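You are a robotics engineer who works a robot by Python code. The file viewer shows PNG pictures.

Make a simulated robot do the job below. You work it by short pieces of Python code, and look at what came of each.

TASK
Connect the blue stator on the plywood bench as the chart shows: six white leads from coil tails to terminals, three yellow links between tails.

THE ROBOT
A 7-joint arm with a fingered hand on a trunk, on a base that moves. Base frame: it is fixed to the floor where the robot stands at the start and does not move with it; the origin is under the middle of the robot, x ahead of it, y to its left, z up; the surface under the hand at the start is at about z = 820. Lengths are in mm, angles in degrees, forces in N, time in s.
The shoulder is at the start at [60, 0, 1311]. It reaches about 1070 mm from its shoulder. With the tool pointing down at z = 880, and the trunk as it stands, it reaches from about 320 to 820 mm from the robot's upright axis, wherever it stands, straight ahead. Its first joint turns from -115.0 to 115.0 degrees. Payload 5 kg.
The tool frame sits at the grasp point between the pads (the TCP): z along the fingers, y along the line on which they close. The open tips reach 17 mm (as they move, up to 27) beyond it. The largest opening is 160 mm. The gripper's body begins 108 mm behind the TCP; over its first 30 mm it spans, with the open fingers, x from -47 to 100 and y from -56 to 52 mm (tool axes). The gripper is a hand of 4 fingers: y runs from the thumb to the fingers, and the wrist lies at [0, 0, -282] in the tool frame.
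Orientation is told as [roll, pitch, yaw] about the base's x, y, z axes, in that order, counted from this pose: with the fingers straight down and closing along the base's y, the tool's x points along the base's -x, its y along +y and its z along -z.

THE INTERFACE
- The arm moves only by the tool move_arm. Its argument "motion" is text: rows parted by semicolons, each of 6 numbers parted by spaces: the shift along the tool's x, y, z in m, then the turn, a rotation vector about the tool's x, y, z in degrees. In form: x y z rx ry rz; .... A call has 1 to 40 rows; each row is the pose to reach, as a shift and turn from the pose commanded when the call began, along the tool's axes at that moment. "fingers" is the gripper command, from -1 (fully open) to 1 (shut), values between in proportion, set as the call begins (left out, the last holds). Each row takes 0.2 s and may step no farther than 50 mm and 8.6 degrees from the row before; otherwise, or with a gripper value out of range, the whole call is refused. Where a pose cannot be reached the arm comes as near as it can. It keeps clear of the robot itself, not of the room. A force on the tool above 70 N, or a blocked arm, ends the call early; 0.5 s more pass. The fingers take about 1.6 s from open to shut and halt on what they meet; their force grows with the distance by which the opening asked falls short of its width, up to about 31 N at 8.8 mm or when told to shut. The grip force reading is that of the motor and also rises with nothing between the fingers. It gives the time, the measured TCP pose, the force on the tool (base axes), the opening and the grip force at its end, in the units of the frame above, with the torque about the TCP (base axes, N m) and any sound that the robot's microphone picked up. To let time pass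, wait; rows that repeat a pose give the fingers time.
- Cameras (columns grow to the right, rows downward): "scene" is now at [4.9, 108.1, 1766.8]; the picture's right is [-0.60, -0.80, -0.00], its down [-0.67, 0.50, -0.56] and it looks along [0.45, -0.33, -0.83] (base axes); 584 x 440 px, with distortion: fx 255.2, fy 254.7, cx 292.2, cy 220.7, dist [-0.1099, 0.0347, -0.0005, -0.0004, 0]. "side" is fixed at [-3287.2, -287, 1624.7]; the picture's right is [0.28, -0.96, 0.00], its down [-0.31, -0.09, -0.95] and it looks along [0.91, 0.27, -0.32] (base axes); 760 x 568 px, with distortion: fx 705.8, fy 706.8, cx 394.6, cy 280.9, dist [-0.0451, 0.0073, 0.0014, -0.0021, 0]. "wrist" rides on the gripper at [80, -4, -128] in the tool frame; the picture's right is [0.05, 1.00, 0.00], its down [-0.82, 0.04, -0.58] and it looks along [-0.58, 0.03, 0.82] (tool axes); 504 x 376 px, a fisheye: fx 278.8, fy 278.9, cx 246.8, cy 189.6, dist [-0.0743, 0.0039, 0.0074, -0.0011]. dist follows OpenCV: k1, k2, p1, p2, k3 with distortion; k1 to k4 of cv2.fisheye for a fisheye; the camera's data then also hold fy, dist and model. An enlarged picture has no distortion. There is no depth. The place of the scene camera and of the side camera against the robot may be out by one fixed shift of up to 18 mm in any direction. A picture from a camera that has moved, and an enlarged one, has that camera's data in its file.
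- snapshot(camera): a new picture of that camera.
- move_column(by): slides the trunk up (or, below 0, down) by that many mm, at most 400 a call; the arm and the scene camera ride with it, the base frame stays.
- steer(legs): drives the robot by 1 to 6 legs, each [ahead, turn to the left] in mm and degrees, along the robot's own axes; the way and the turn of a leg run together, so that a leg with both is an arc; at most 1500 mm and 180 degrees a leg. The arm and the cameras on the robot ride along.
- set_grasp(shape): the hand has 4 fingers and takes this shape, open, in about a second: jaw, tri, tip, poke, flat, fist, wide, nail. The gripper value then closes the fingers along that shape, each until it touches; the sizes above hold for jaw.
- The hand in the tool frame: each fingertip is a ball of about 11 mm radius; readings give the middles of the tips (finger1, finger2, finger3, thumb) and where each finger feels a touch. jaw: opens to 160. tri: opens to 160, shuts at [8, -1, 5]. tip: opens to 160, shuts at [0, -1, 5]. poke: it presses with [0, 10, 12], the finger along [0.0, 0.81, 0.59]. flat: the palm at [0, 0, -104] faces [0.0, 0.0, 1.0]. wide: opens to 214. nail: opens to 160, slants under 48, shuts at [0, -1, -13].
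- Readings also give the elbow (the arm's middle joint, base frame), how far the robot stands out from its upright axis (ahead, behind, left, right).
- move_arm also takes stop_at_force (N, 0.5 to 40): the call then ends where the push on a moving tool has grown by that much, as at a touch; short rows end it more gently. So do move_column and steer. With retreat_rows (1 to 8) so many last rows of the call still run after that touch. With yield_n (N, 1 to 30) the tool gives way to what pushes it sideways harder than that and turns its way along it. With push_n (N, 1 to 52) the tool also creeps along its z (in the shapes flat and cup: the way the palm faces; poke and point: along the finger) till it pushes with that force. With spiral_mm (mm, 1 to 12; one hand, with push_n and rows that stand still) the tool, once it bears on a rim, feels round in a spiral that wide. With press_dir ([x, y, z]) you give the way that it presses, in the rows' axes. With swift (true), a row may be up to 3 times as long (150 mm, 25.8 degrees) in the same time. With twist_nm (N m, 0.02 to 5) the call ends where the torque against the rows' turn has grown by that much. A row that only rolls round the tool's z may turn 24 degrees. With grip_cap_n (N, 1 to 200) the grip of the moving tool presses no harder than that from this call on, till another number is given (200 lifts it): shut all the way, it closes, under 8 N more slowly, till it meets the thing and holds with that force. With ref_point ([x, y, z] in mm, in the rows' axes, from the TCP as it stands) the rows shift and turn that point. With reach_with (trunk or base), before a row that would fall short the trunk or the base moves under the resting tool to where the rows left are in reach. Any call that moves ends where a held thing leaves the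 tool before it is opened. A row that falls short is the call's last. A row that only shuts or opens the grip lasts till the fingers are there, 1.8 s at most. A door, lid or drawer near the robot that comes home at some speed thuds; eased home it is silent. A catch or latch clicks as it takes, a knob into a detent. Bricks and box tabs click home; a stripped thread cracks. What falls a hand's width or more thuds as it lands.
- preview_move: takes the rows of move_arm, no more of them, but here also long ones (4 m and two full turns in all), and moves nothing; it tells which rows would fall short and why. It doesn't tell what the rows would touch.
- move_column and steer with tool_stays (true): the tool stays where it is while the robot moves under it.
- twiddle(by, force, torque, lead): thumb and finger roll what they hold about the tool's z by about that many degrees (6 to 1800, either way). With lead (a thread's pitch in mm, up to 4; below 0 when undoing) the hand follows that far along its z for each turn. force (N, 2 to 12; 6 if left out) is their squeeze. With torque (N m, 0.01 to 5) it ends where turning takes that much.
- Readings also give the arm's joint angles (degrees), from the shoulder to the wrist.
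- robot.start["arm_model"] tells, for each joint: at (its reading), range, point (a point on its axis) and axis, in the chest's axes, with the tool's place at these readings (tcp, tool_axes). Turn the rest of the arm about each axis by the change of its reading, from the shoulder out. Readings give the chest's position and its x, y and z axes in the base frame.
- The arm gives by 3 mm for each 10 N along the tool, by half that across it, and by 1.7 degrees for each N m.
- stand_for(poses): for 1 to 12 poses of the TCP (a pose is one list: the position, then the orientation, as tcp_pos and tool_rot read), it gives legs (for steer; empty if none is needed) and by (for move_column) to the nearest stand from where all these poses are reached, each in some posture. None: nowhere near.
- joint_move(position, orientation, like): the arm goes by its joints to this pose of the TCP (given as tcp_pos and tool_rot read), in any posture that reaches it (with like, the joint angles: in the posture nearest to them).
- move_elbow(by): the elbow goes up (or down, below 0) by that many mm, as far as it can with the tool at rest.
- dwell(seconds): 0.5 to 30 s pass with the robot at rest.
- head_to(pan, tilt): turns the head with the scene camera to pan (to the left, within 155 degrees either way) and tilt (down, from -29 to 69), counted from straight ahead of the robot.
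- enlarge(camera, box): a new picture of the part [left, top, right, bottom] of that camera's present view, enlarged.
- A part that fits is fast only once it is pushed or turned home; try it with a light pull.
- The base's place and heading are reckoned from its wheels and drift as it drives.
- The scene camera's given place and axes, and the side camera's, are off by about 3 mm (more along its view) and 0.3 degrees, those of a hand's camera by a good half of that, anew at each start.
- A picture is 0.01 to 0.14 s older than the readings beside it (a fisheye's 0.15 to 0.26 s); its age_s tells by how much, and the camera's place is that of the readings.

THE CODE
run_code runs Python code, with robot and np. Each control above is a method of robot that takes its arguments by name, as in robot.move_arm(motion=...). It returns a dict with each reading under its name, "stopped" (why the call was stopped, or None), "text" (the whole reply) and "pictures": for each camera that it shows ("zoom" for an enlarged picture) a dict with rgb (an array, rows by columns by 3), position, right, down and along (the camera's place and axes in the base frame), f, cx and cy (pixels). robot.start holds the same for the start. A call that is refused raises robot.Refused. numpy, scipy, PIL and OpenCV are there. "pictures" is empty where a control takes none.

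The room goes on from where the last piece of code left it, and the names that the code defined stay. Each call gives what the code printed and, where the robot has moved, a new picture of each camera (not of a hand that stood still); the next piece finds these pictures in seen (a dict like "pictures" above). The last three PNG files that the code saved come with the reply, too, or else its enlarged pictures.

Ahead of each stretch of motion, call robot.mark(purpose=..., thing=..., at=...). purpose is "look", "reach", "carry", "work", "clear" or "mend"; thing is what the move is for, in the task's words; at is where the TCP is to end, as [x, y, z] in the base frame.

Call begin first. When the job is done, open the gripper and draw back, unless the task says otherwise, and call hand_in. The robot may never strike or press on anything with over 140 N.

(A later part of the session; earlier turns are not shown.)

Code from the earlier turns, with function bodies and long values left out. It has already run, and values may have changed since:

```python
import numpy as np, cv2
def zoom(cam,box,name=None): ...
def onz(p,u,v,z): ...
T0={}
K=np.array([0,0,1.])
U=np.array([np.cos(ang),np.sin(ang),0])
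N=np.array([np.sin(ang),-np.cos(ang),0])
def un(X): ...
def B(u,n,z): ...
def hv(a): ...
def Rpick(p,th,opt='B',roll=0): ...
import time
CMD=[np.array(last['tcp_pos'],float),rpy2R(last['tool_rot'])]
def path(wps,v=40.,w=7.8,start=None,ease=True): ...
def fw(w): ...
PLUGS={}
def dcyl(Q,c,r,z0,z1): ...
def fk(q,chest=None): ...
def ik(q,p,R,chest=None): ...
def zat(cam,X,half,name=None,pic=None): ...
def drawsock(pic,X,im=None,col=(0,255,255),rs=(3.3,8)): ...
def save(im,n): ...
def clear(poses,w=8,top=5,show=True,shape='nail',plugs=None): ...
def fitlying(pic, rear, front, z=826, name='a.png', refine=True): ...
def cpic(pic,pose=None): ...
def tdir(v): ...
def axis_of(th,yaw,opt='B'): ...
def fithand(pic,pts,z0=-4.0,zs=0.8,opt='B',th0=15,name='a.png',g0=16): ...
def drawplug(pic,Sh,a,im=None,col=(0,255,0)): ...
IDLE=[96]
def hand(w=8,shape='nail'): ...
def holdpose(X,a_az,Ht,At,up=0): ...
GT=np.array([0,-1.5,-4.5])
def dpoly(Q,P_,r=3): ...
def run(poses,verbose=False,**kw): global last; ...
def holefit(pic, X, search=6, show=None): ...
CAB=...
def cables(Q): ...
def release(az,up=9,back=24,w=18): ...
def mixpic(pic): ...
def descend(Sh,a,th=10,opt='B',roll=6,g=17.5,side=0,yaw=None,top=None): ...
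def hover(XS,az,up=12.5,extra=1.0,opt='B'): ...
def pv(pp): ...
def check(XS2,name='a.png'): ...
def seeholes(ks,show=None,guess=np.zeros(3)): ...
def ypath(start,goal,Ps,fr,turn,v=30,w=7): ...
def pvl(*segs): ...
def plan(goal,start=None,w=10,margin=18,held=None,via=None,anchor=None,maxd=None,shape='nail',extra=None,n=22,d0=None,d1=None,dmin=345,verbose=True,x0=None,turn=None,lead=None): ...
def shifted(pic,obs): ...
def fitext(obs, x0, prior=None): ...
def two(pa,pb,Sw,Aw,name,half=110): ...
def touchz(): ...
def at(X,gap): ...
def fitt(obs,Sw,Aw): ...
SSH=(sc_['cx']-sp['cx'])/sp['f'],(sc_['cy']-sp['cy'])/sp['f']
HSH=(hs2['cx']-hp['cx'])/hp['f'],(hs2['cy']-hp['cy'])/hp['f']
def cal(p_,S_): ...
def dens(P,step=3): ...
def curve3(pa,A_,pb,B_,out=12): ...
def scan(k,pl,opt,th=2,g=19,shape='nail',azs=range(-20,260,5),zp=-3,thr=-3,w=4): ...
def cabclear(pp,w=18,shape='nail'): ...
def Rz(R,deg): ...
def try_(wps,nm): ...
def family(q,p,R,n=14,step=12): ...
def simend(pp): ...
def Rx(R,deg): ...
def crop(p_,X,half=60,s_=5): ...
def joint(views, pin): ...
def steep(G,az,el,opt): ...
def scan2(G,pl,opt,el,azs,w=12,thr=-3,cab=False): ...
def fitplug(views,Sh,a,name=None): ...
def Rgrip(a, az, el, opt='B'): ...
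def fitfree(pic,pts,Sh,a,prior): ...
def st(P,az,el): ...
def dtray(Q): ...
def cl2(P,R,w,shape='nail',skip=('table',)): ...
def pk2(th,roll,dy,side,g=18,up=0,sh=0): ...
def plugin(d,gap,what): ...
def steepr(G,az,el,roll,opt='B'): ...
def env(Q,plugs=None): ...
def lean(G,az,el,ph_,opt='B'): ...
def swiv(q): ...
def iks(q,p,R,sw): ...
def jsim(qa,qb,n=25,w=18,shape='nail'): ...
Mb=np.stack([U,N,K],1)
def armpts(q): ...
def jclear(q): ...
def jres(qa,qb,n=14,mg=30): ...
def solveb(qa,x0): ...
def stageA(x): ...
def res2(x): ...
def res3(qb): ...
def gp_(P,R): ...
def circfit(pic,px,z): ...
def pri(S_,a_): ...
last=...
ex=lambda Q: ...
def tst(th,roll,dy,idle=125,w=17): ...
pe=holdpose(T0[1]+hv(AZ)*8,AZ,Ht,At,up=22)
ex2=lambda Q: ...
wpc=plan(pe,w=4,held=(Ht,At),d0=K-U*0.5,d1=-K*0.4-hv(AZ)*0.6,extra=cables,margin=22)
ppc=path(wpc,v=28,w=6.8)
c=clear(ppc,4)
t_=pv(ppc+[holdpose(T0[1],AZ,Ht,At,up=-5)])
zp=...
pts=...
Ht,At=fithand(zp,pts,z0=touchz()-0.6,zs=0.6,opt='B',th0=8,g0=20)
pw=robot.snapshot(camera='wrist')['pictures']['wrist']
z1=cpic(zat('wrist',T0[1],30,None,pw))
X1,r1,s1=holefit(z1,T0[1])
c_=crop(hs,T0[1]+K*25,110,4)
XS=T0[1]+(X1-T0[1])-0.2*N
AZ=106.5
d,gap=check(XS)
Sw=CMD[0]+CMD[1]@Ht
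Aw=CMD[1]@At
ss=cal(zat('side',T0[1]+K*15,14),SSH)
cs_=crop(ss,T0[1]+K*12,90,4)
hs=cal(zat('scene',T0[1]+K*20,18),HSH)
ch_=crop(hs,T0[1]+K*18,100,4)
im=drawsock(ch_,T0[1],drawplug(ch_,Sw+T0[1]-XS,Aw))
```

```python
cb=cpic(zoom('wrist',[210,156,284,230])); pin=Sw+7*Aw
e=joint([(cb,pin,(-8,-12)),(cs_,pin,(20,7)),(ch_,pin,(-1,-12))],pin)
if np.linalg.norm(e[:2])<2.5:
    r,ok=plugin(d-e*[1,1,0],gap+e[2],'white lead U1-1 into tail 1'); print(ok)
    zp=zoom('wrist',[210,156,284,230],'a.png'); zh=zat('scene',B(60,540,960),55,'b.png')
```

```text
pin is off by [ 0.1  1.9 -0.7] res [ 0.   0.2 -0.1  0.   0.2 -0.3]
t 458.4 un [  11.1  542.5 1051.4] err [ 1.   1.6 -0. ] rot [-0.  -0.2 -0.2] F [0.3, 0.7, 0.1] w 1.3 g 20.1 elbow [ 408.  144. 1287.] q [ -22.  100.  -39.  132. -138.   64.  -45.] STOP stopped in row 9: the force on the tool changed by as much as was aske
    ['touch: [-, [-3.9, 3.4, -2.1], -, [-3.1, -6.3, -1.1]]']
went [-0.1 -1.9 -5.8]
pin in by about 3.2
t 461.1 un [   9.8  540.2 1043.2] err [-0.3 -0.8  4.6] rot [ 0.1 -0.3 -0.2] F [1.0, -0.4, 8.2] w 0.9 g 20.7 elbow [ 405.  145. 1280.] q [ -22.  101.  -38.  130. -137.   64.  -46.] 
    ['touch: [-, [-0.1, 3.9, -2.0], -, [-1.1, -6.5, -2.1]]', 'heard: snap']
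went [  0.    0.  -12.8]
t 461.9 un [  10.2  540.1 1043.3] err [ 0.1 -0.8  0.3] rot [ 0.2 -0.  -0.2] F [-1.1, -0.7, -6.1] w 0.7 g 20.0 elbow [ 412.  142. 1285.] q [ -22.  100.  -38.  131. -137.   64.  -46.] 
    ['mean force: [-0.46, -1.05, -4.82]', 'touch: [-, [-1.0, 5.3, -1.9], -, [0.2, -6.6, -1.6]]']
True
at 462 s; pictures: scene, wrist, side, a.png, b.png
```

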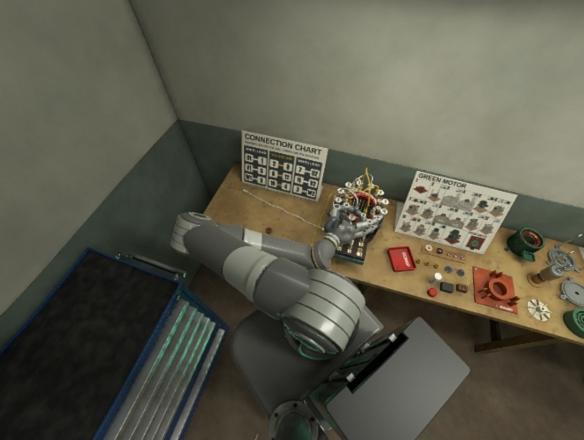

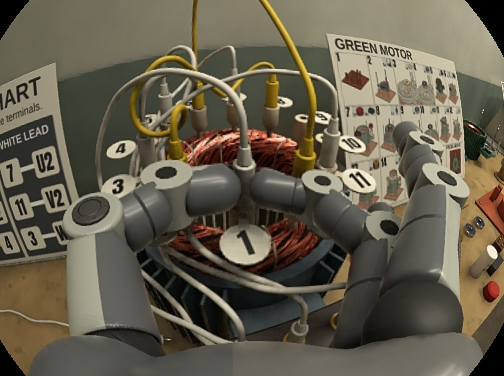

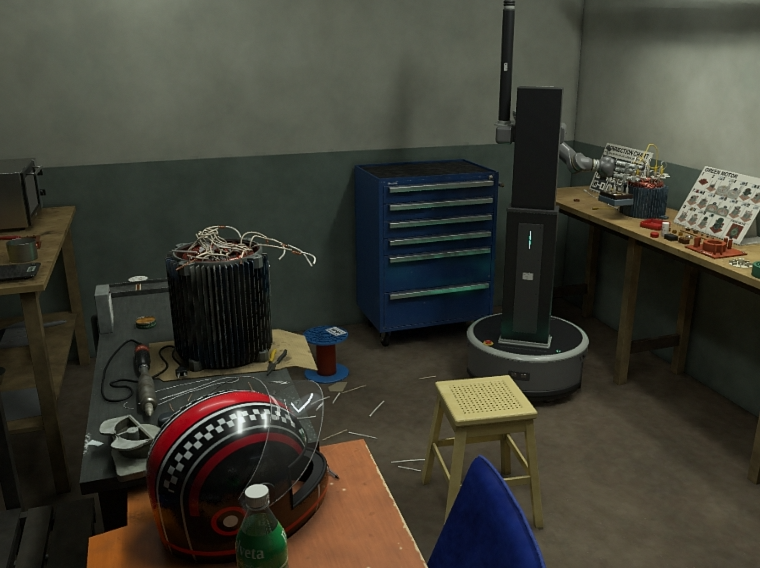

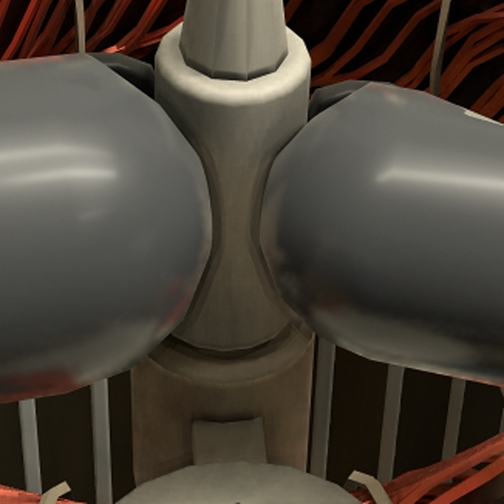

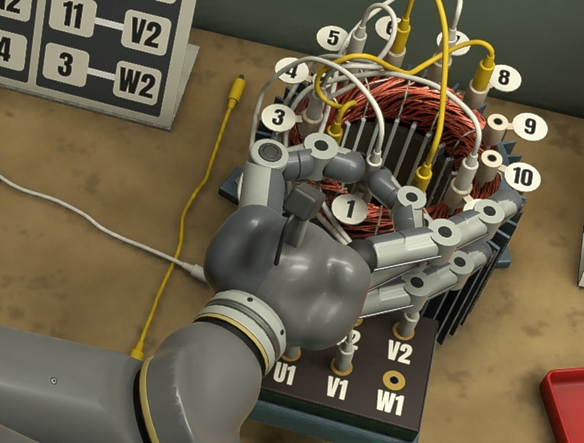

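```python
PLUGS[1]=1; zhc=cal(zh,HSH)
print('foot',[un(onz(zhc,*q,832)).round() for q in [(219,185),(232,168),(240,197)]])
zf=zat('scene',B(130,640,830),16,'a.png')
S5=B(105.5,544.6,826); a5=hv(206)
for idle in (125,104):
  IDLE[0]=idle
  for th,roll in ((10,7),(16,8),(20,10)):
    print(idle,th,roll,' | '.join('%d: %s'%(yaw,cl2(Rp:=(S5-a5*19.5-Rpick(hv(yaw),th,'B',roll)@GT),Rpick(hv(yaw),th,'B',roll),24)[:2]) for yaw in (220,225,230,235)))
IDLE[0]=96
for th in (4,10):
    o=[]
    for az in range(120,215,5):
        A_=axis_of(th,0,'B'); Ht_=np.array([0,-2.2,-2.8])+A_*19; P,R=holdpose(T0['W1'],az,Ht_,A_); c=cl2(P,R,2,skip=())
        o.append('%d:%.0f(%s-%s) c%s'%(az,*c[0],cabclear([(P,R)],2)))
    print('W1',th,' | '.join(o))
    o=[]
    for az in range(170,250,5):
        P,R=holdpose(T0[9],az,Ht_,A_); c=cl2(P,R,2,skip=())
        o.append('%d:%.0f(%s-%s) c%s'%(az,*c[0],cabclear([(P,R)],2)))
    print('9',th,' | '.join(o))
```

```text
foot [array([130., 642., 832.]), array([123., 665., 832.]), array([109., 635., 832.])]
125 10 7 220: [(-7.5, 'stator', 'idle'), (27.0, 'coil', 'palm')] | 225: [(-1.6, 'stator', 'idle'), (28.1, 'coil', 'palm')] | 230: [(3.2, 'stator', 'idle'), (29.2, 'coil', 'palm')] | 235: [(5.2, 'stator', 'palm'), (30.3, 'coil', 'palm')]
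125 16 8 220: [(-2.1, 'stator', 'idle'), (34.7, 'chart', 'idle')] | 225: [(4.8, 'stator', 'idle'), (33.9, 'chart', 'idle')] | 230: [(10.7, 'stator', 'idle'), (36.6, 'chart', 'idle')] | 235: [(15.7, 'stator', 'idle'), (41.3, 'board', 'th')]
125 20 10 220: [(0.4, 'stator', 'idle'), (35.6, 'chart', 'idle')] | 225: [(7.8, 'stator', 'idle'), (34.9, 'chart', 'idle')] | 230: [(14.3, 'stator', 'idle'), (37.6, 'chart', 'idle')] | 235: [(19.8, 'stator', 'idle'), (43.0, 'chart', 'idle')]
104 10 7 220: [(-9.0, 'stator', 'idle'), (27.0, 'coil', 'palm')] | 225: [(-2.3, 'stator', 'idle'), (28.1, 'coil', 'palm')] | 230: [(2.9, 'stator', 'idle'), (29.2, 'coil', 'palm')] | 235: [(5.2, 'stator', 'palm'), (30.3, 'coil', 'palm')]
104 16 8 220: [(-6.2, 'stator', 'idle'), (34.7, 'chart', 'idle')] | 225: [(1.8, 'stator', 'idle'), (33.9, 'chart', 'idle')] | 230: [(9.0, 'stator', 'idle'), (36.6, 'chart', 'idle')] | 235: [(14.8, 'stator', 'idle'), (41.3, 'board', 'th')]
104 20 10 220: [(-5.6, 'stator', 'idle'), (35.6, 'chart', 'idle')] | 225: [(2.9, 'stator', 'idle'), (34.9, 'chart', 'idle')] | 230: [(10.6, 'stator', 'idle'), (37.6, 'chart', 'idle')] | 235: [(17.7, 'stator', 'idle'), (43.0, 'chart', 'idle')]
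W1 4 120:-6(plugV1-th) c1th | 125:-3(plugV1-th) c4th | 130:0(plugV1-th) c6th | 135:4(plugV1-th) c9th | 140:6(board-th) c12th | 145:6(board-th) c15th | 150:6(board-th) c17th | 155:6(board-th) c20th | 160:6(board-th) c22th | 165:6(board-th) c25th | 170:6(board-th) c27th | 175:7(board-th) c28th | 180:7(board-th) c30th | 185:5(stator-idle) c31th | 190:-3(stator-idle) c32th | 195:-10(stator-idle) c33th | 200:-17(stator-idle) c34th | 205:-26(stator-idle) c35th | 210:-36(stator-idle) c36th
9 4 170:-13(plug11-th) c-5th | 175:-7(plug11-th) c-1th | 180:-2(plug11-th) c3th | 185:4(plug11-th) c7th | 190:6(tails-th) c12th | 195:6(tails-th) c16th | 200:6(tails-th) c20th | 205:6(tails-th) c22f2 | 210:7(tails-th) c20f2 | 215:8(tails-th) c18f2 | 220:9(tails-th) c16f2 | 225:6(labels-idle) c13f2 | 230:-0(labels-idle) c11f2 | 235:-15(poster-wrist) c9f2 | 240:-36(poster-wrist) c6f2 | 245:-53(poster-wrist) c4f2
W1 10 120:-7(plugV1-th) c-0th | 125:-3(plugV1-th) c2th | 130:0(plugV1-th) c5th | 135:4(plugV1-th) c8th | 140:7(plugV1-th) c11th | 145:8(board-th) c14th | 150:8(board-th) c16th | 155:8(board-th) c19th | 160:8(board-th) c22th | 165:8(board-th) c24th | 170:8(board-th) c26th | 175:8(board-th) c28th | 180:8(board-th) c29th | 185:8(board-th) c31th | 190:0(stator-idle) c32th | 195:-7(stator-idle) c33th | 200:-14(stator-idle) c34th | 205:-23(stator-idle) c35th | 210:-33(stator-idle) c36th
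9 10 170:-13(plug11-th) c-9th | 175:-7(plug11-th) c-4th | 180:-2(plug11-th) c1th | 185:4(plug11-th) c5th | 190:8(tails-th) c11th | 195:8(tails-th) c15th | 200:8(tails-th) c19th | 205:8(tails-th) c21f2 | 210:9(tails-th) c19f2 | 215:10(tails-th) c17f2 | 220:10(tails-th) c15f2 | 225:9(labels-idle) c13f2 | 230:2(labels-idle) c10f2 | 235:-4(labels-idle) c8f2 | 240:-19(poster-wrist) c5f2 | 245:-38(poster-wrist) c3f2
at 462 s; pictures: a.png
```

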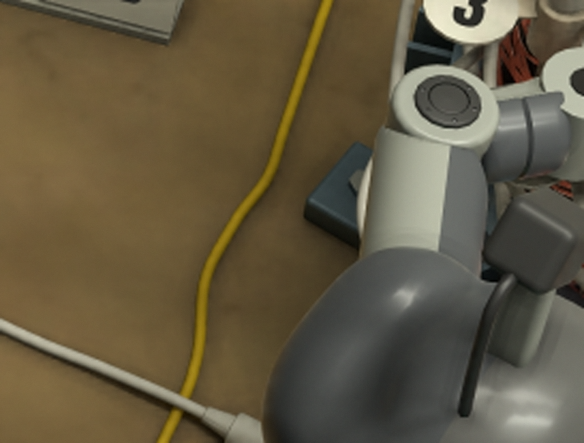

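```python
CAB['1']=np.array([(13,542,1060),(22,548,1085),(45,560,1098),(80,585,1080),(108,605,1030),(118,612,960),(120,590,900),(105,540,900),(80,480,960),(50,445,995),(34,431,976)])
IDLE[0]=96; rel=release(AZ,up=9,back=24); clear(rel,16); IDLE[0]=125
R5=Rpick(hv(229),16,'B',8); P5=S5-a5*18-R5@GT
pg=(P5+K*45+U*16,R5); pg2=(P5+K*150+U*75-N*10,R5)
HtB=np.array([0,-2.2,-2.8])+axis_of(8,0,'B')*18.5; AtB=axis_of(8,0,'B')
cand={}
for tn in (-1,1):
    wp=plan(pg2,start=rel[-1],w=22,extra=cables,d0=K+hv(AZ)*0.7,d1=-K-U*0.3,turn=tn,margin=26,lead=-0.5)
    pp=path(wp,start=rel[-1],v=38,w=8.0); cand[tn]=pp; print(tn,len(pp)); clear(pp,22); print(cabclear(pp,22)); print(pvl(rel,pp,[pg,(P5,R5)]))
    for azw in (150,175):
        IDLE[0]=96; pe=holdpose(T0['W1']+hv(azw)*8,azw,HtB,AtB,up=24); st_=(P5+K*40+U*15,R5)
        wpc=plan(pe,start=st_,w=4,held=(HtB,AtB),d0=K+U*0.5,d1=-K*0.5-hv(azw)*0.5,extra=cables); ppc=path(wpc,start=st_,v=28,w=6.8); IDLE[0]=125
        print(' W1',azw,len(ppc),pvl(rel,pp,[pg,(P5,R5),st_],ppc,[holdpose(T0['W1'],azw,HtB,AtB,up=-5)]))
    q=np.array(last['joint angles'])
    for i,(p_,R_) in enumerate(rel+pp+[pg,(P5,R5),st_]+ppc):
        q,e=ik(q,p_,R_)
        if i%8==7: print(un(p_).round(),q.round(),un(fk(q)[3][3]).round())
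    print(q.round())
```

```text
clear: plug1-th 4@0, plug2-th 5@0, labels-f2 8@0, plug12-f2 9@0, tails-th 11@0
cost 115.5 mid [[63.0, 502.0, 1062.0], [144.0, 498.0, 1044.0], [195.0, 521.0, 1011.0]]
-1 35
clear: labels-f2 24@0, plug1-th 25@0, plug2-th 28@0, plug12-f2 33@0, tails-th 35@0
25th 26th 27th 28th 30th 32th 32th 32th 33th 34th 35th 35th 35th 34th 33th 30th 28th 26th 27th 29th 34th 41th 45th 45th 45th 47th 49th 52th 57th 62th 68th 74th 80th 81id 77id
every row is in reach
cost 57.7 mid [[172.0, 508.0, 956.0], [107.0, 447.0, 1026.0], [-0.0, 411.0, 1030.0]]
 W1 150 22 every row is in reach
cost 48.7 mid [[162.0, 476.0, 969.0], [81.0, 400.0, 1031.0], [-21.0, 393.0, 1025.0]]
 W1 175 20 would fall short: row 27 (row 27: joint 1 at its end (1 is at the shoulder); short by 26.0 mm and 10.0 degrees; another posture of the arm reaches the
[  20.  514. 1058.] [ -23.   87.  -38.  136. -134.   53.  -50.] [ 422.  143. 1375.]
[  93.  498. 1057.] [   9.   49.  -21.  113.  -49.   47. -140.] [ 265.  264. 1612.]
[ 166.  503. 1035.] [  31.   46.   -8.  104.  -11.   49. -131.] [ 166.  315. 1627.]
[ 198.  526. 1004.] [ 30.  44.  -9. 116.  27.  16. -91.] [ 166.  308. 1635.]
[198. 540. 973.] [ -6.  63. -42. 110.  48.  27. -37.] [ 347.  233. 1537.]
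[171. 507. 935.] [ 54.  53.  13. 120.  54. -12. -59.] [  66.  367. 1587.]
[  49.  389. 1037.] [140.  66.  45. 136.  11.  16. -72.] [-312.   96. 1516.]
[-51. 430. 981.] [153.  95.  37. 107.  10.  53. -78.] [-333.    2. 1320.]
[153.  95.  37. 107.  10.  53. -78.]
cost 78.4 mid [[97.0, 525.0, 1057.0], [187.0, 518.0, 1072.0], [209.0, 519.0, 1051.0]]
1 22
clear: labels-th 25@0, plug1-f2 27@1, plug2-th 31@0, plug12-f2 34@0, tails-th 36@0
27th 26f2 30f2 39f2 37id 28id 22id 25id 23id 27id 30id 29id 27id 27id 32id 40id 47id 54id 62id 70id 75id 77id
would fall short: row 30 (row 30: joint 5, 7 at its end (1 is at the shoulder); short by 48.0 mm and 1.0 degrees; another posture of the arm reaches t
cost 57.7 mid [[172.0, 508.0, 956.0], [107.0, 447.0, 1026.0], [-0.0, 411.0, 1030.0]]
 W1 150 22 would fall short: row 15, 16, 17, 18, 19, 20, 21, 22, 23, 24, 25, 26, 27 (row 15: joint 5, 7 at its end (1 is at the shoulder); short by 43.0 mm and 1
cost 48.7 mid [[162.0, 476.0, 969.0], [81.0, 400.0, 1031.0], [-21.0, 393.0, 1025.0]]
 W1 175 20 would fall short: row 15, 16, 17, 18, 19, 20, 21, 22, 23, 24, 25, 26 (row 15: joint 5, 7 at its end (1 is at the shoulder); short by 43.0 mm and 1.0 d
[  33.  517. 1057.] [ -25.   90.  -40.  139. -147.   57.  -46.] [ 426.  126. 1352.]
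[ 193.  517. 1073.] [  -7.   41.  -37.  129. -197.    1.  -62.] [ 281.  187. 1657.]
[ 207.  531. 1016.] [  28.   46.   -1.  110. -208.  -32. -102.] [ 186.  306. 1627.]
[145. 547. 871.] [  27.   65.  -10.  105. -233.   -9. -113.] [ 212.  363. 1515.]
[ 116.  420. 1016.] [  53.   44.  -15.  139. -268.   52. -139.] [  51.  331. 1637.]
[ -48.  410. 1006.] [  99.   71.  -11.  114. -312.  100. -137.] [-219.  303. 1471.]
[ 102.   80.   -8.  107. -312.  107. -132.]
at 462 s; pictures: scene, wrist, side
```

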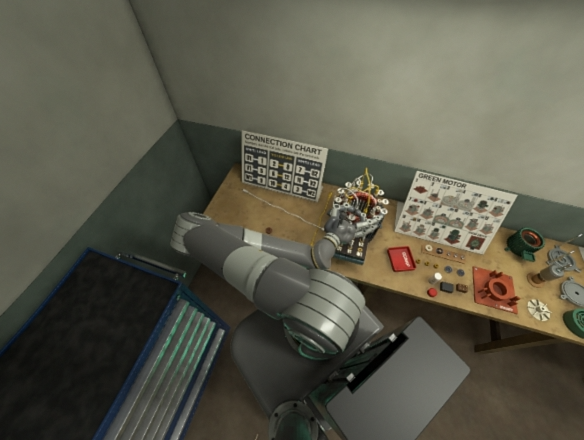

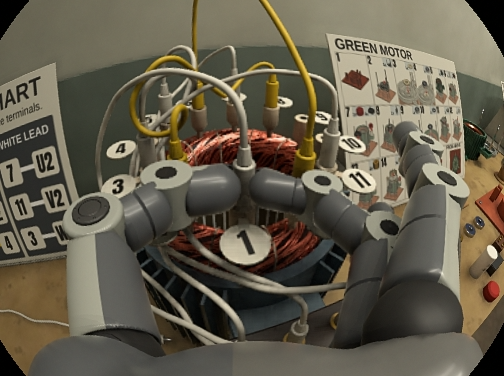

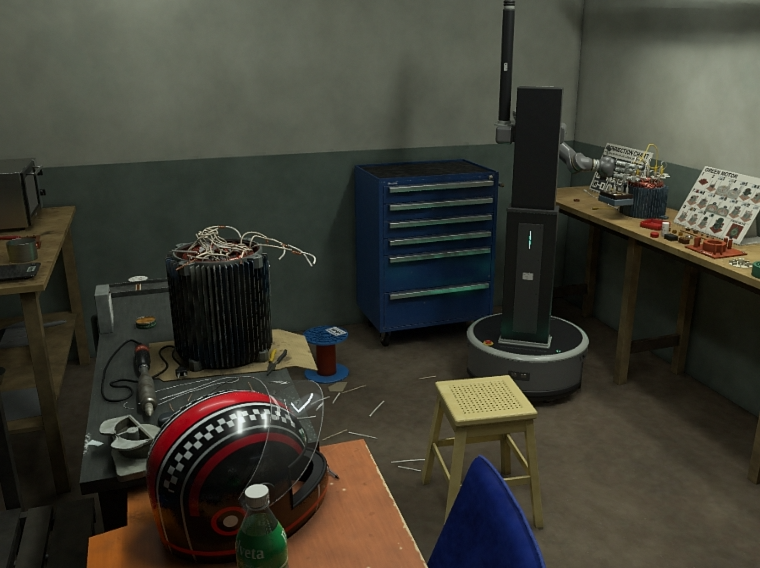

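```python
pp=cand[-1]
robot.mark(purpose='clear',thing='white lead U1-1, plug in tail 1',at=[float(x) for x in rel[-1][0]])
r=run(rel,fingers=fw(16))
robot.mark(purpose='reach',thing='white lead for W1-9, near plug',at=[float(x) for x in P5])
t_=pv(pp); print(t_)
if 'every row' in t_:
    r=run(pp,fingers=fw(26)); time.sleep(0.4)
    zh=zat('scene',B(80,560,960),45,'a.png'); zw=zoom('wrist',[120,100,420,330],'b.png'); zs=zat('side',B(20,540,1000),40,'c.png')
```

```text
t 463.5 un [  17.6  517.4 1054.2] err [-0.2 -0.8  2.2] rot [ 0.1 -0.1 -0.2] F [0.8, -0.3, 0.5] w 17.3 g 0.0 elbow [ 418.  125. 1296.] q [ -25.   98.  -36.  134. -135.   64.  -46.] 
every row is in reach
t 470.8 un [198.9 538.4 973.9] err [ 1.3 -1.4  2. ] rot [ 0.3 -0.1 -0.2] F [-0.6, 0.1, 0.3] w 25.6 g 0.0 elbow [ 349.  228. 1533.] q [ -6.  63. -43. 109.  46.  29. -33.]
at 471 s; pictures: scene, wrist, side, a.png, b.png, c.png
```

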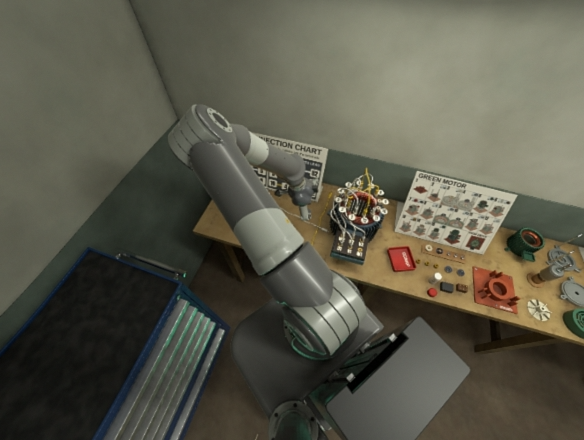

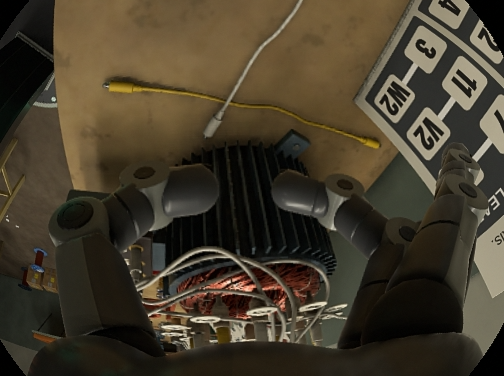

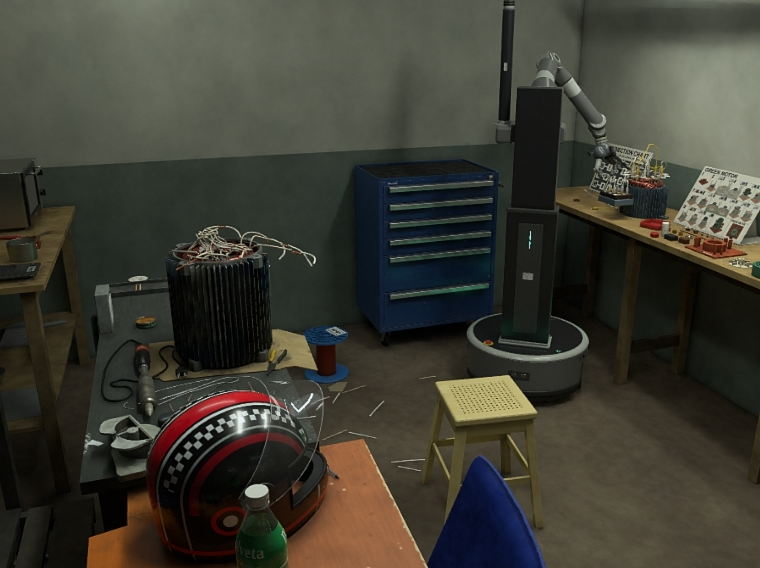

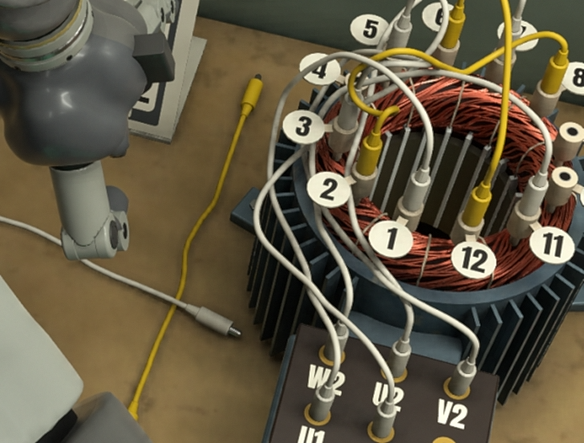

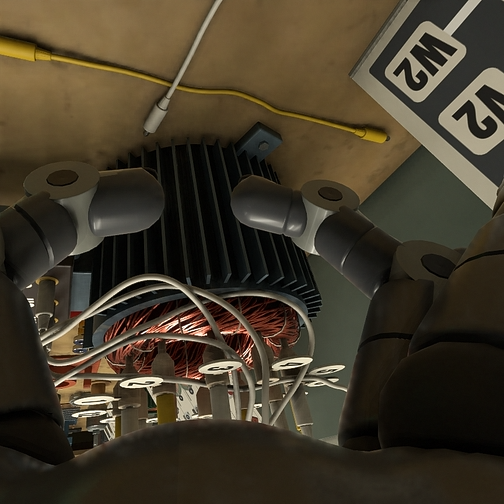

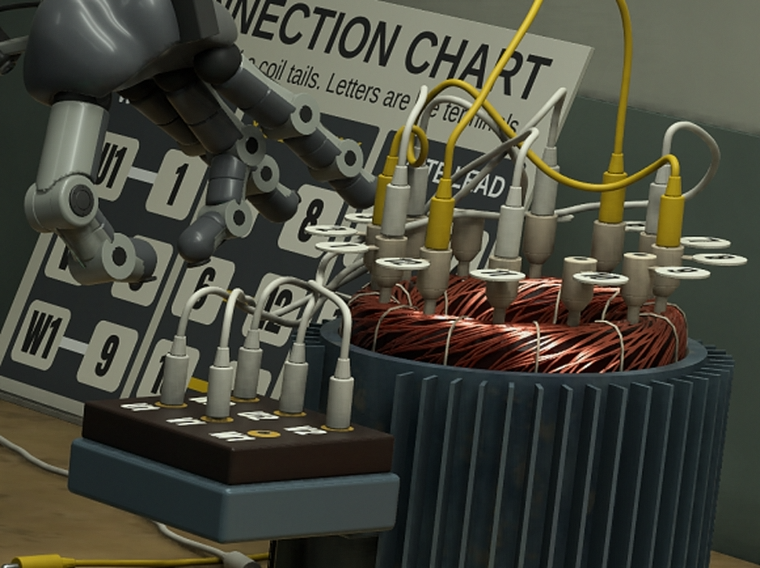

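```python
zhc=cal(zh,HSH)
c1=curve3(zhc,[(320,55),(290,85),(274,135),(270,180),(280,215),(300,260),(320,310),(335,350)],zw,[(272,420),(300,375),(312,340),(300,305),(265,292),(215,285),(170,283),(125,292),(80,320),(45,345)],10); print(c1.round())
c5_=curve3(zhc,[(305,145),(270,185),(256,215),(275,255),(320,300),(365,340),(388,370)],zw,[(268,380),(255,335),(215,295),(170,277),(135,278),(90,305),(45,340)],8); print(c5_.round())
zp=zat('wrist',S5-13*a5,30,'a.png')
print('foot',[un(onz(zw,*q,832)).round() for q in [(258,122),(283,138),(237,150),(262,144)]])
```

```text
[[  91.  609. 1053.    8.]
 [  99.  624. 1032.    1.]
 [ 101.  642. 1008.    0.]
 [ 109.  627.  986.    0.]
 [ 107.  598.  979.    0.]
 [ 102.  570.  974.    1.]
 [  86.  545.  966.    0.]
 [  70.  520.  967.    0.]
 [  61.  498.  978.    0.]
 [  53.  477.  992.    1.]]
[[  91.  592. 1019.   36.]
 [  86.  598.  988.    4.]
 [ 100.  571.  975.    1.]
 [ 103.  540.  969.    0.]
 [  82.  515.  967.    0.]
 [  64.  494.  979.    0.]
 [  39.  475.  985.    0.]
 [  11.  470.  973.    8.]]
foot [array([134., 632., 832.]), array([120., 664., 832.]), array([ 98., 626., 832.]), array([110., 647., 832.])]
at 471 s; pictures: a.png
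```

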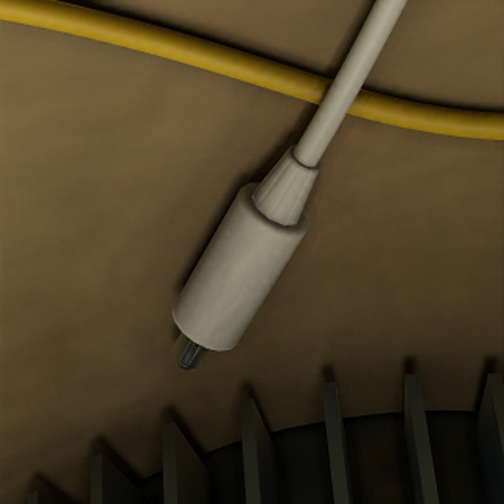

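```python
CAB['1']=np.vstack([[(13,542,1060),(22,548,1085),(45,565,1090),(75,595,1072)],c1[:,:3],[(40,445,998),(34,431,976)]])
CAB['5']=np.vstack([np.array(CAB['5'])[:7],[(86,598,988),(100,571,975),(103,540,969),(82,515,967),(50,480,985),(15,445,998),(-5,431,975)]])
S5,a5=fitlying(mixpic(zp),(278,210),(203,331)); az5=np.degrees(np.arctan2(a5[1],a5[0]))%360
foot=lambda Q: np.minimum(dcyl(Q,np.array([114,645.]),22,820,833),dcyl(Q,np.array([110,647.]),6,820,839))
for idle in (125,104):
  IDLE[0]=idle
  for th,roll in ((14,7),(17,8)):
    o=[]
    for yaw in (224,227,230,233):
        R=Rpick(hv(yaw),th,'B',roll); P=S5-a5*18-R@GT; C_,r_,nm=hand(26 if idle==125 else 6); Q=(C_@R.T+P)@Mb
        o.append('%d: %s foot %.0f cab %s'%(yaw,cl2(P,R,26 if idle==125 else 6)[0],(foot(Q)-r_).min(),cabclear([(P,R)],26)))
    print(idle,th,roll,' | '.join(o))
IDLE[0]=125
```

```text
shoulder [103.4 540.2 826. ] dir 200.7
125 14 7 224: (-2.3, 'stator', 'idle') foot 15 cab -4bo | 227: (1.4, 'stator', 'idle') foot 15 cab -4bo | 230: (4.8, 'stator', 'idle') foot 16 cab -4bo | 233: (7.9, 'stator', 'idle') foot 17 cab -4bo
125 17 8 224: (0.2, 'stator', 'idle') foot 18 cab 4bo | 227: (4.2, 'stator', 'idle') foot 18 cab 3bo | 230: (7.9, 'stator', 'idle') foot 19 cab 3bo | 233: (11.3, 'stator', 'idle') foot 20 cab 3bo
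104 14 7 224: (-4.9, 'stator', 'idle') foot -7 cab -4bo | 227: (-0.5, 'stator', 'idle') foot -7 cab -4bo | 230: (3.7, 'stator', 'idle') foot -5 cab -4bo | 233: (7.2, 'stator', 'idle') foot -1 cab -4bo
104 17 8 224: (-3.8, 'stator', 'idle') foot -3 cab 4bo | 227: (0.9, 'stator', 'idle') foot -3 cab 3bo | 230: (5.5, 'stator', 'idle') foot -2 cab 3bo | 233: (9.6, 'stator', 'idle') foot 1 cab 3bo
at 471 s; pictures: a.png
```

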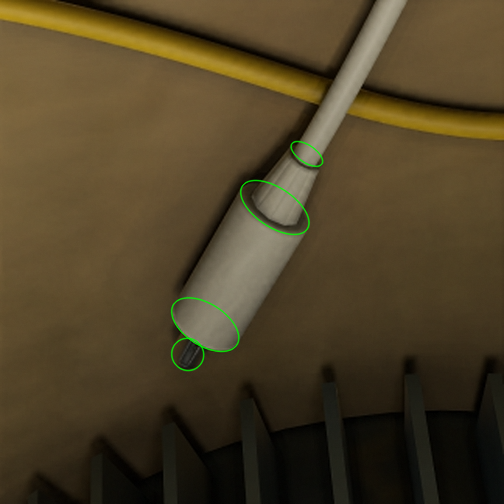

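```python
R5=Rpick(hv(227.5),17,'B',8); P5=S5-a5*18-R5@GT
pp=path([(P5+K*70+U*30,R5),(P5+K*24+U*6,R5)],v=26,w=5); c=clear(pp,26); print(cabclear(pp,26)); t_=pv(pp+[(P5,R5)]); print(t_)
if 'every row' in t_ and c>5:
    r=run(pp); time.sleep(0.4); zp=zat('wrist',S5-13*a5,50,'a.png'); zh=zat('scene',B(120,590,880),30,'b.png')
```

```text
clear: stator-idle 11@6, table-th 23@6, labels-palm 33@5, coil-idle 44@6, chart-idle 44@6
72th 56id 41id 30id 21id 12bo 5bo
every row is in reach
t 472.7 un [126.8 546.5 847.9] err [ 0.8 -0.5  2. ] rot [ 0.3 -0.1  0.2] F [0.3, -0.1, -0.4] w 25.6 g 0.1 elbow [ 297.  322. 1456.] q [ 11.  74. -29. 102.  56.  12. -38.]
at 473 s; pictures: scene, wrist, side, a.png, b.png
```

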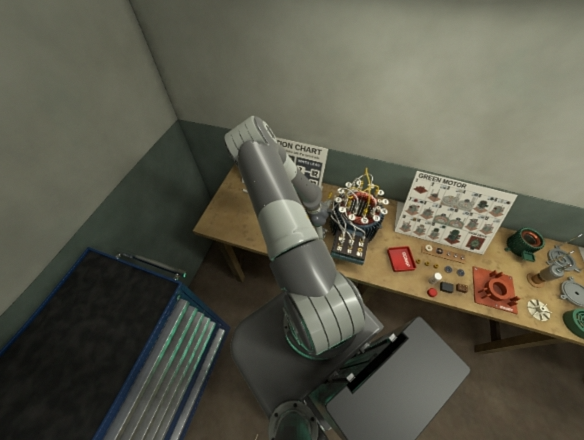

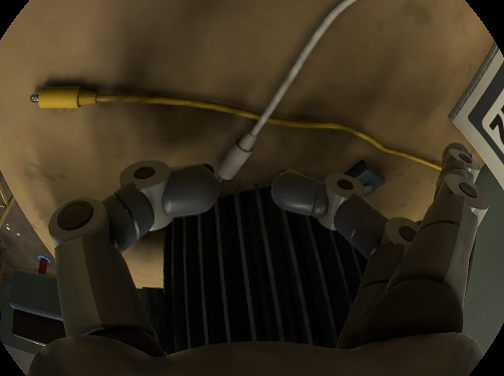

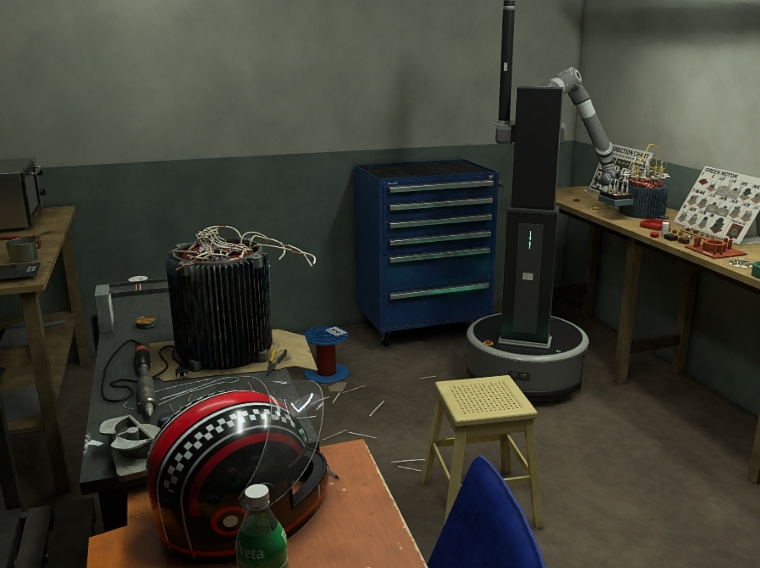

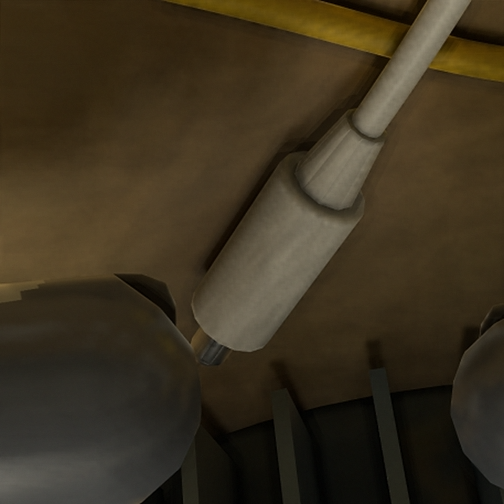

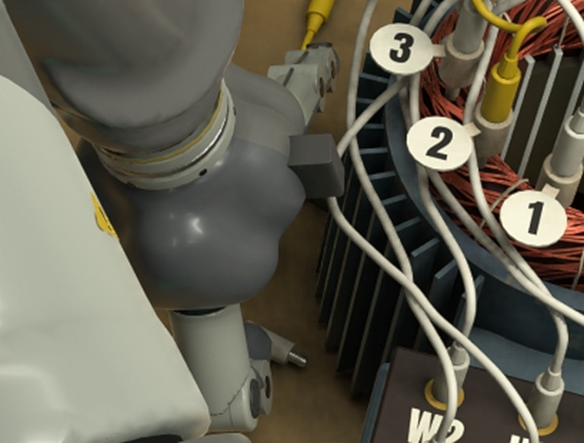

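```python
S5,a5=fitlying(mixpic(zp),(320,187),(228,322))
r=descend(S5,a5,th=17,opt='B',roll=8,g=17.5,yaw=227.5); print(r.get('touch'),r['fingertips'])
zp=zoom('wrist',[197,130,297,230],'a.png')
```

```text
shoulder [104.1 541.3 826. ] dir 201.0
t 475.5 un [120.5 546.8 822. ] err [ 0.2 -1.1 -0. ] rot [0.5 0.  0.1] F [-0.9, -0.1, 2.5] w 26.0 g 0.1 elbow [ 294.  330. 1437.] q [ 13.  77. -28. 100.  60.  12. -42.] STOP stopped in row 11: the force on the tool changed by as much as was ask
    ['touch: [-, -, -, [8.6, -27.5, -2.8]]']
above plan 0.1
[None, None, None, [8.6, -27.5, -2.8]] [[29.5, 125.3, -14.5], [0.2, 24.1, -12.0], [-30.7, 124.0, -15.6], [-0.3, -25.4, -13.9]]
at 475 s; pictures: scene, wrist, side, a.png
```

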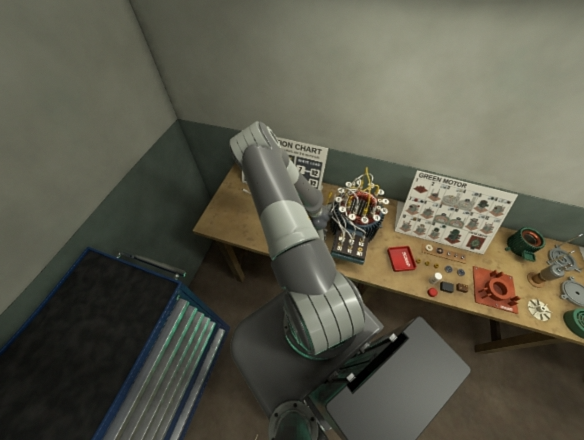

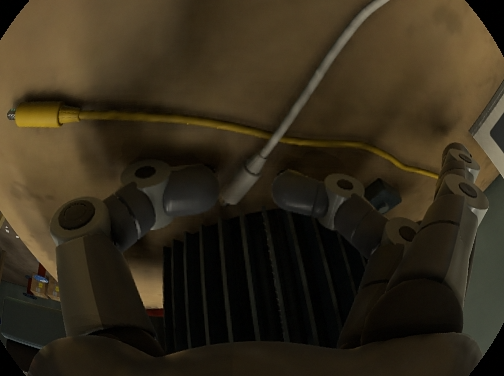

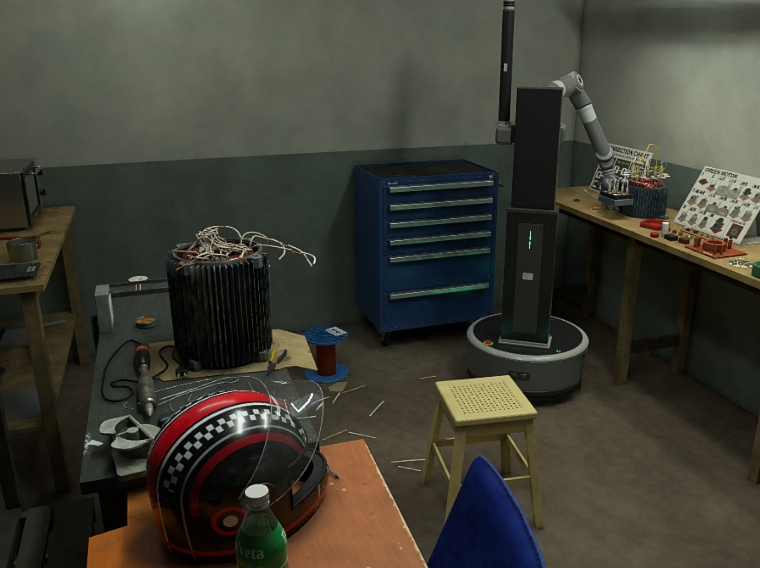

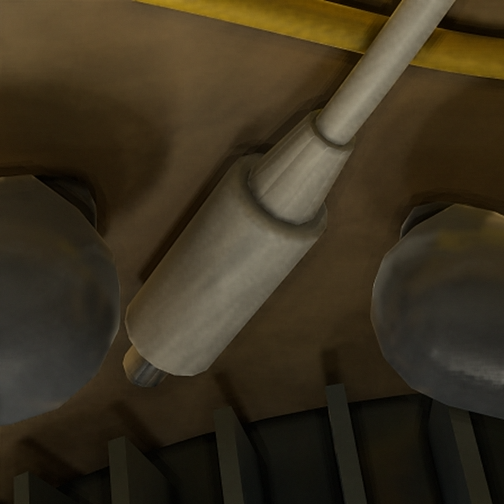

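```python
r=run([tuple(CMD)]*4,fingers=fw(12),grip_cap_n=5,push_n=3,press_dir=tdir(-K)); print(r['fingertips']); time.sleep(0.3)
zp=zoom('wrist',[197,130,297,230],'a.png')
```

```text
t 477.4 un [121.  547.7 821.9] err [ 0.7 -0.2  0.7] rot [ 0.4 -0.1  0.2] F [-0.9, 0.8, 2.1] w 9.0 g 1.2 elbow [ 294.  330. 1435.] q [ 13.  77. -28. 100.  60.  11. -42.] 
    ['mean force: [-0.28, 0.06, 1.9]', 'touch: [-, [2.4, 2.9, -7.8], -, [5.4, -18.1, -2.4]]']
[[30.2, 116.1, -6.8], [-0.3, 13.1, -12.4], [-29.8, 116.5, -8.0], [0.8, -17.9, -14.6]]
at 477 s; pictures: scene, wrist, side, a.png
```

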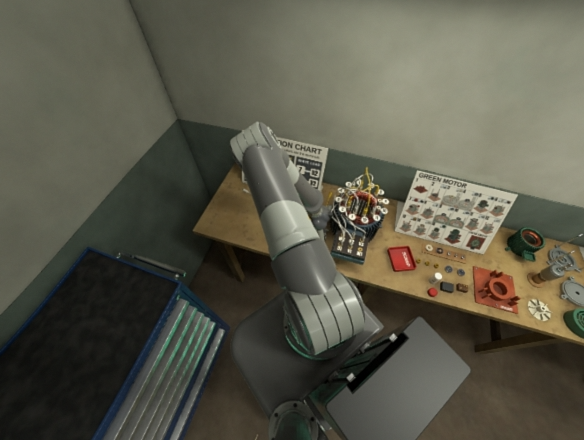

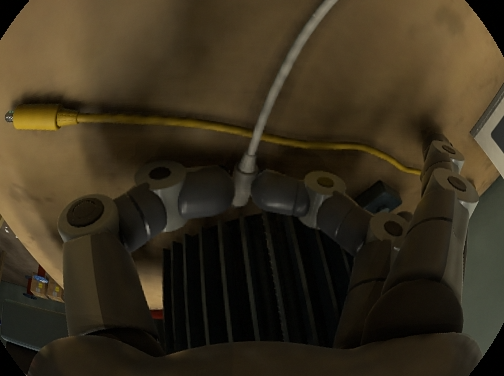

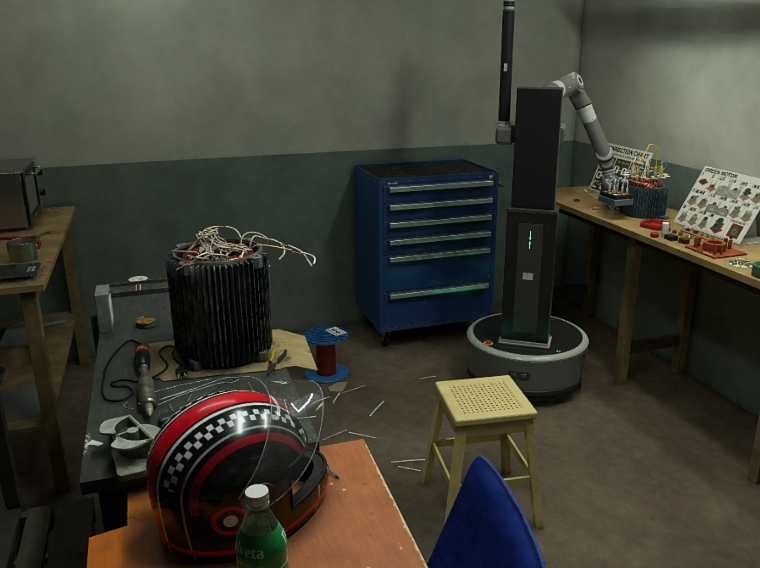

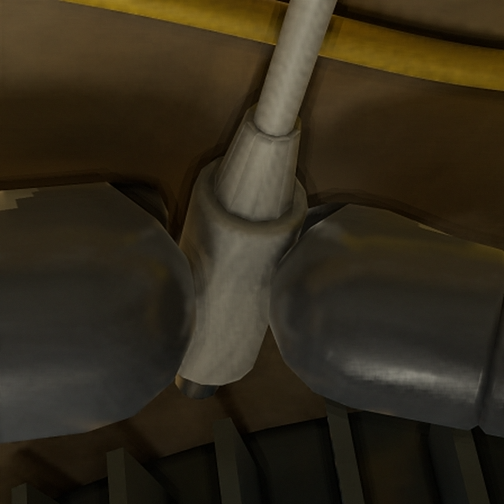

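```python
r=run([tuple(CMD)]*2,fingers=1,grip_cap_n=8,push_n=3,press_dir=tdir(-K)); print(r['fingertips'])
robot.mark(purpose='carry',thing='white lead W1-9, near plug to terminal W1',at=[float(x) for x in holdpose(T0['W1'],150,HtB,AtB)[0]])
p0,Rc=CMD[0].copy(),CMD[1]
r=run([(p0+K*h+U*d-N*d*0.4,Rc) for h,d in ((4,0),(11,1),(19,3),(28,7),(36,12),(41,16))],fingers=1,grip_cap_n=20); time.sleep(0.4); print(r['fingertips'])
zp=zoom('wrist',[210,146,284,220],'a.png')
```

```text
t 478.5 un [121.2 547.9 822.2] err [0.9 0.  0.7] rot [ 0.3 -0.2  0.1] F [0.4, 0.1, 2.3] w 6.0 g 8.0 elbow [ 289.  334. 1436.] q [ 13.  77. -28. 100.  61.  11. -42.] 
    ['mean force: [-0.82, 0.78, 3.2]', 'touch: [[32.2, 105.0, 8.1], [-1.8, 4.0, -3.6], -, [-2.3, -9.2, -3.8]]']
[[29.5, 106.0, -1.3], [-0.1, 11.7, -12.8], [-29.5, 106.5, 0.2], [1.0, -17.0, -15.2]]
t 480.9 un [136.1 540.8 863.6] err [-0.2 -0.7  1.1] rot [-0.2  0.   0.3] F [0.9, 0.0, 0.1] w 3.4 g 9.1 elbow [ 316.  304. 1465.] q [  7.  72. -32. 104.  58.  15. -39.] 
    ['touch: [-, [-2.5, 4.0, -3.2], -, [-3.9, -6.9, -3.2]]']
[[29.9, 94.8, 4.1], [-0.6, 11.9, -11.8], [-29.7, 95.1, 3.7], [0.2, -15.9, -13.3]]
at 481 s; pictures: scene, wrist, side, a.png
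```

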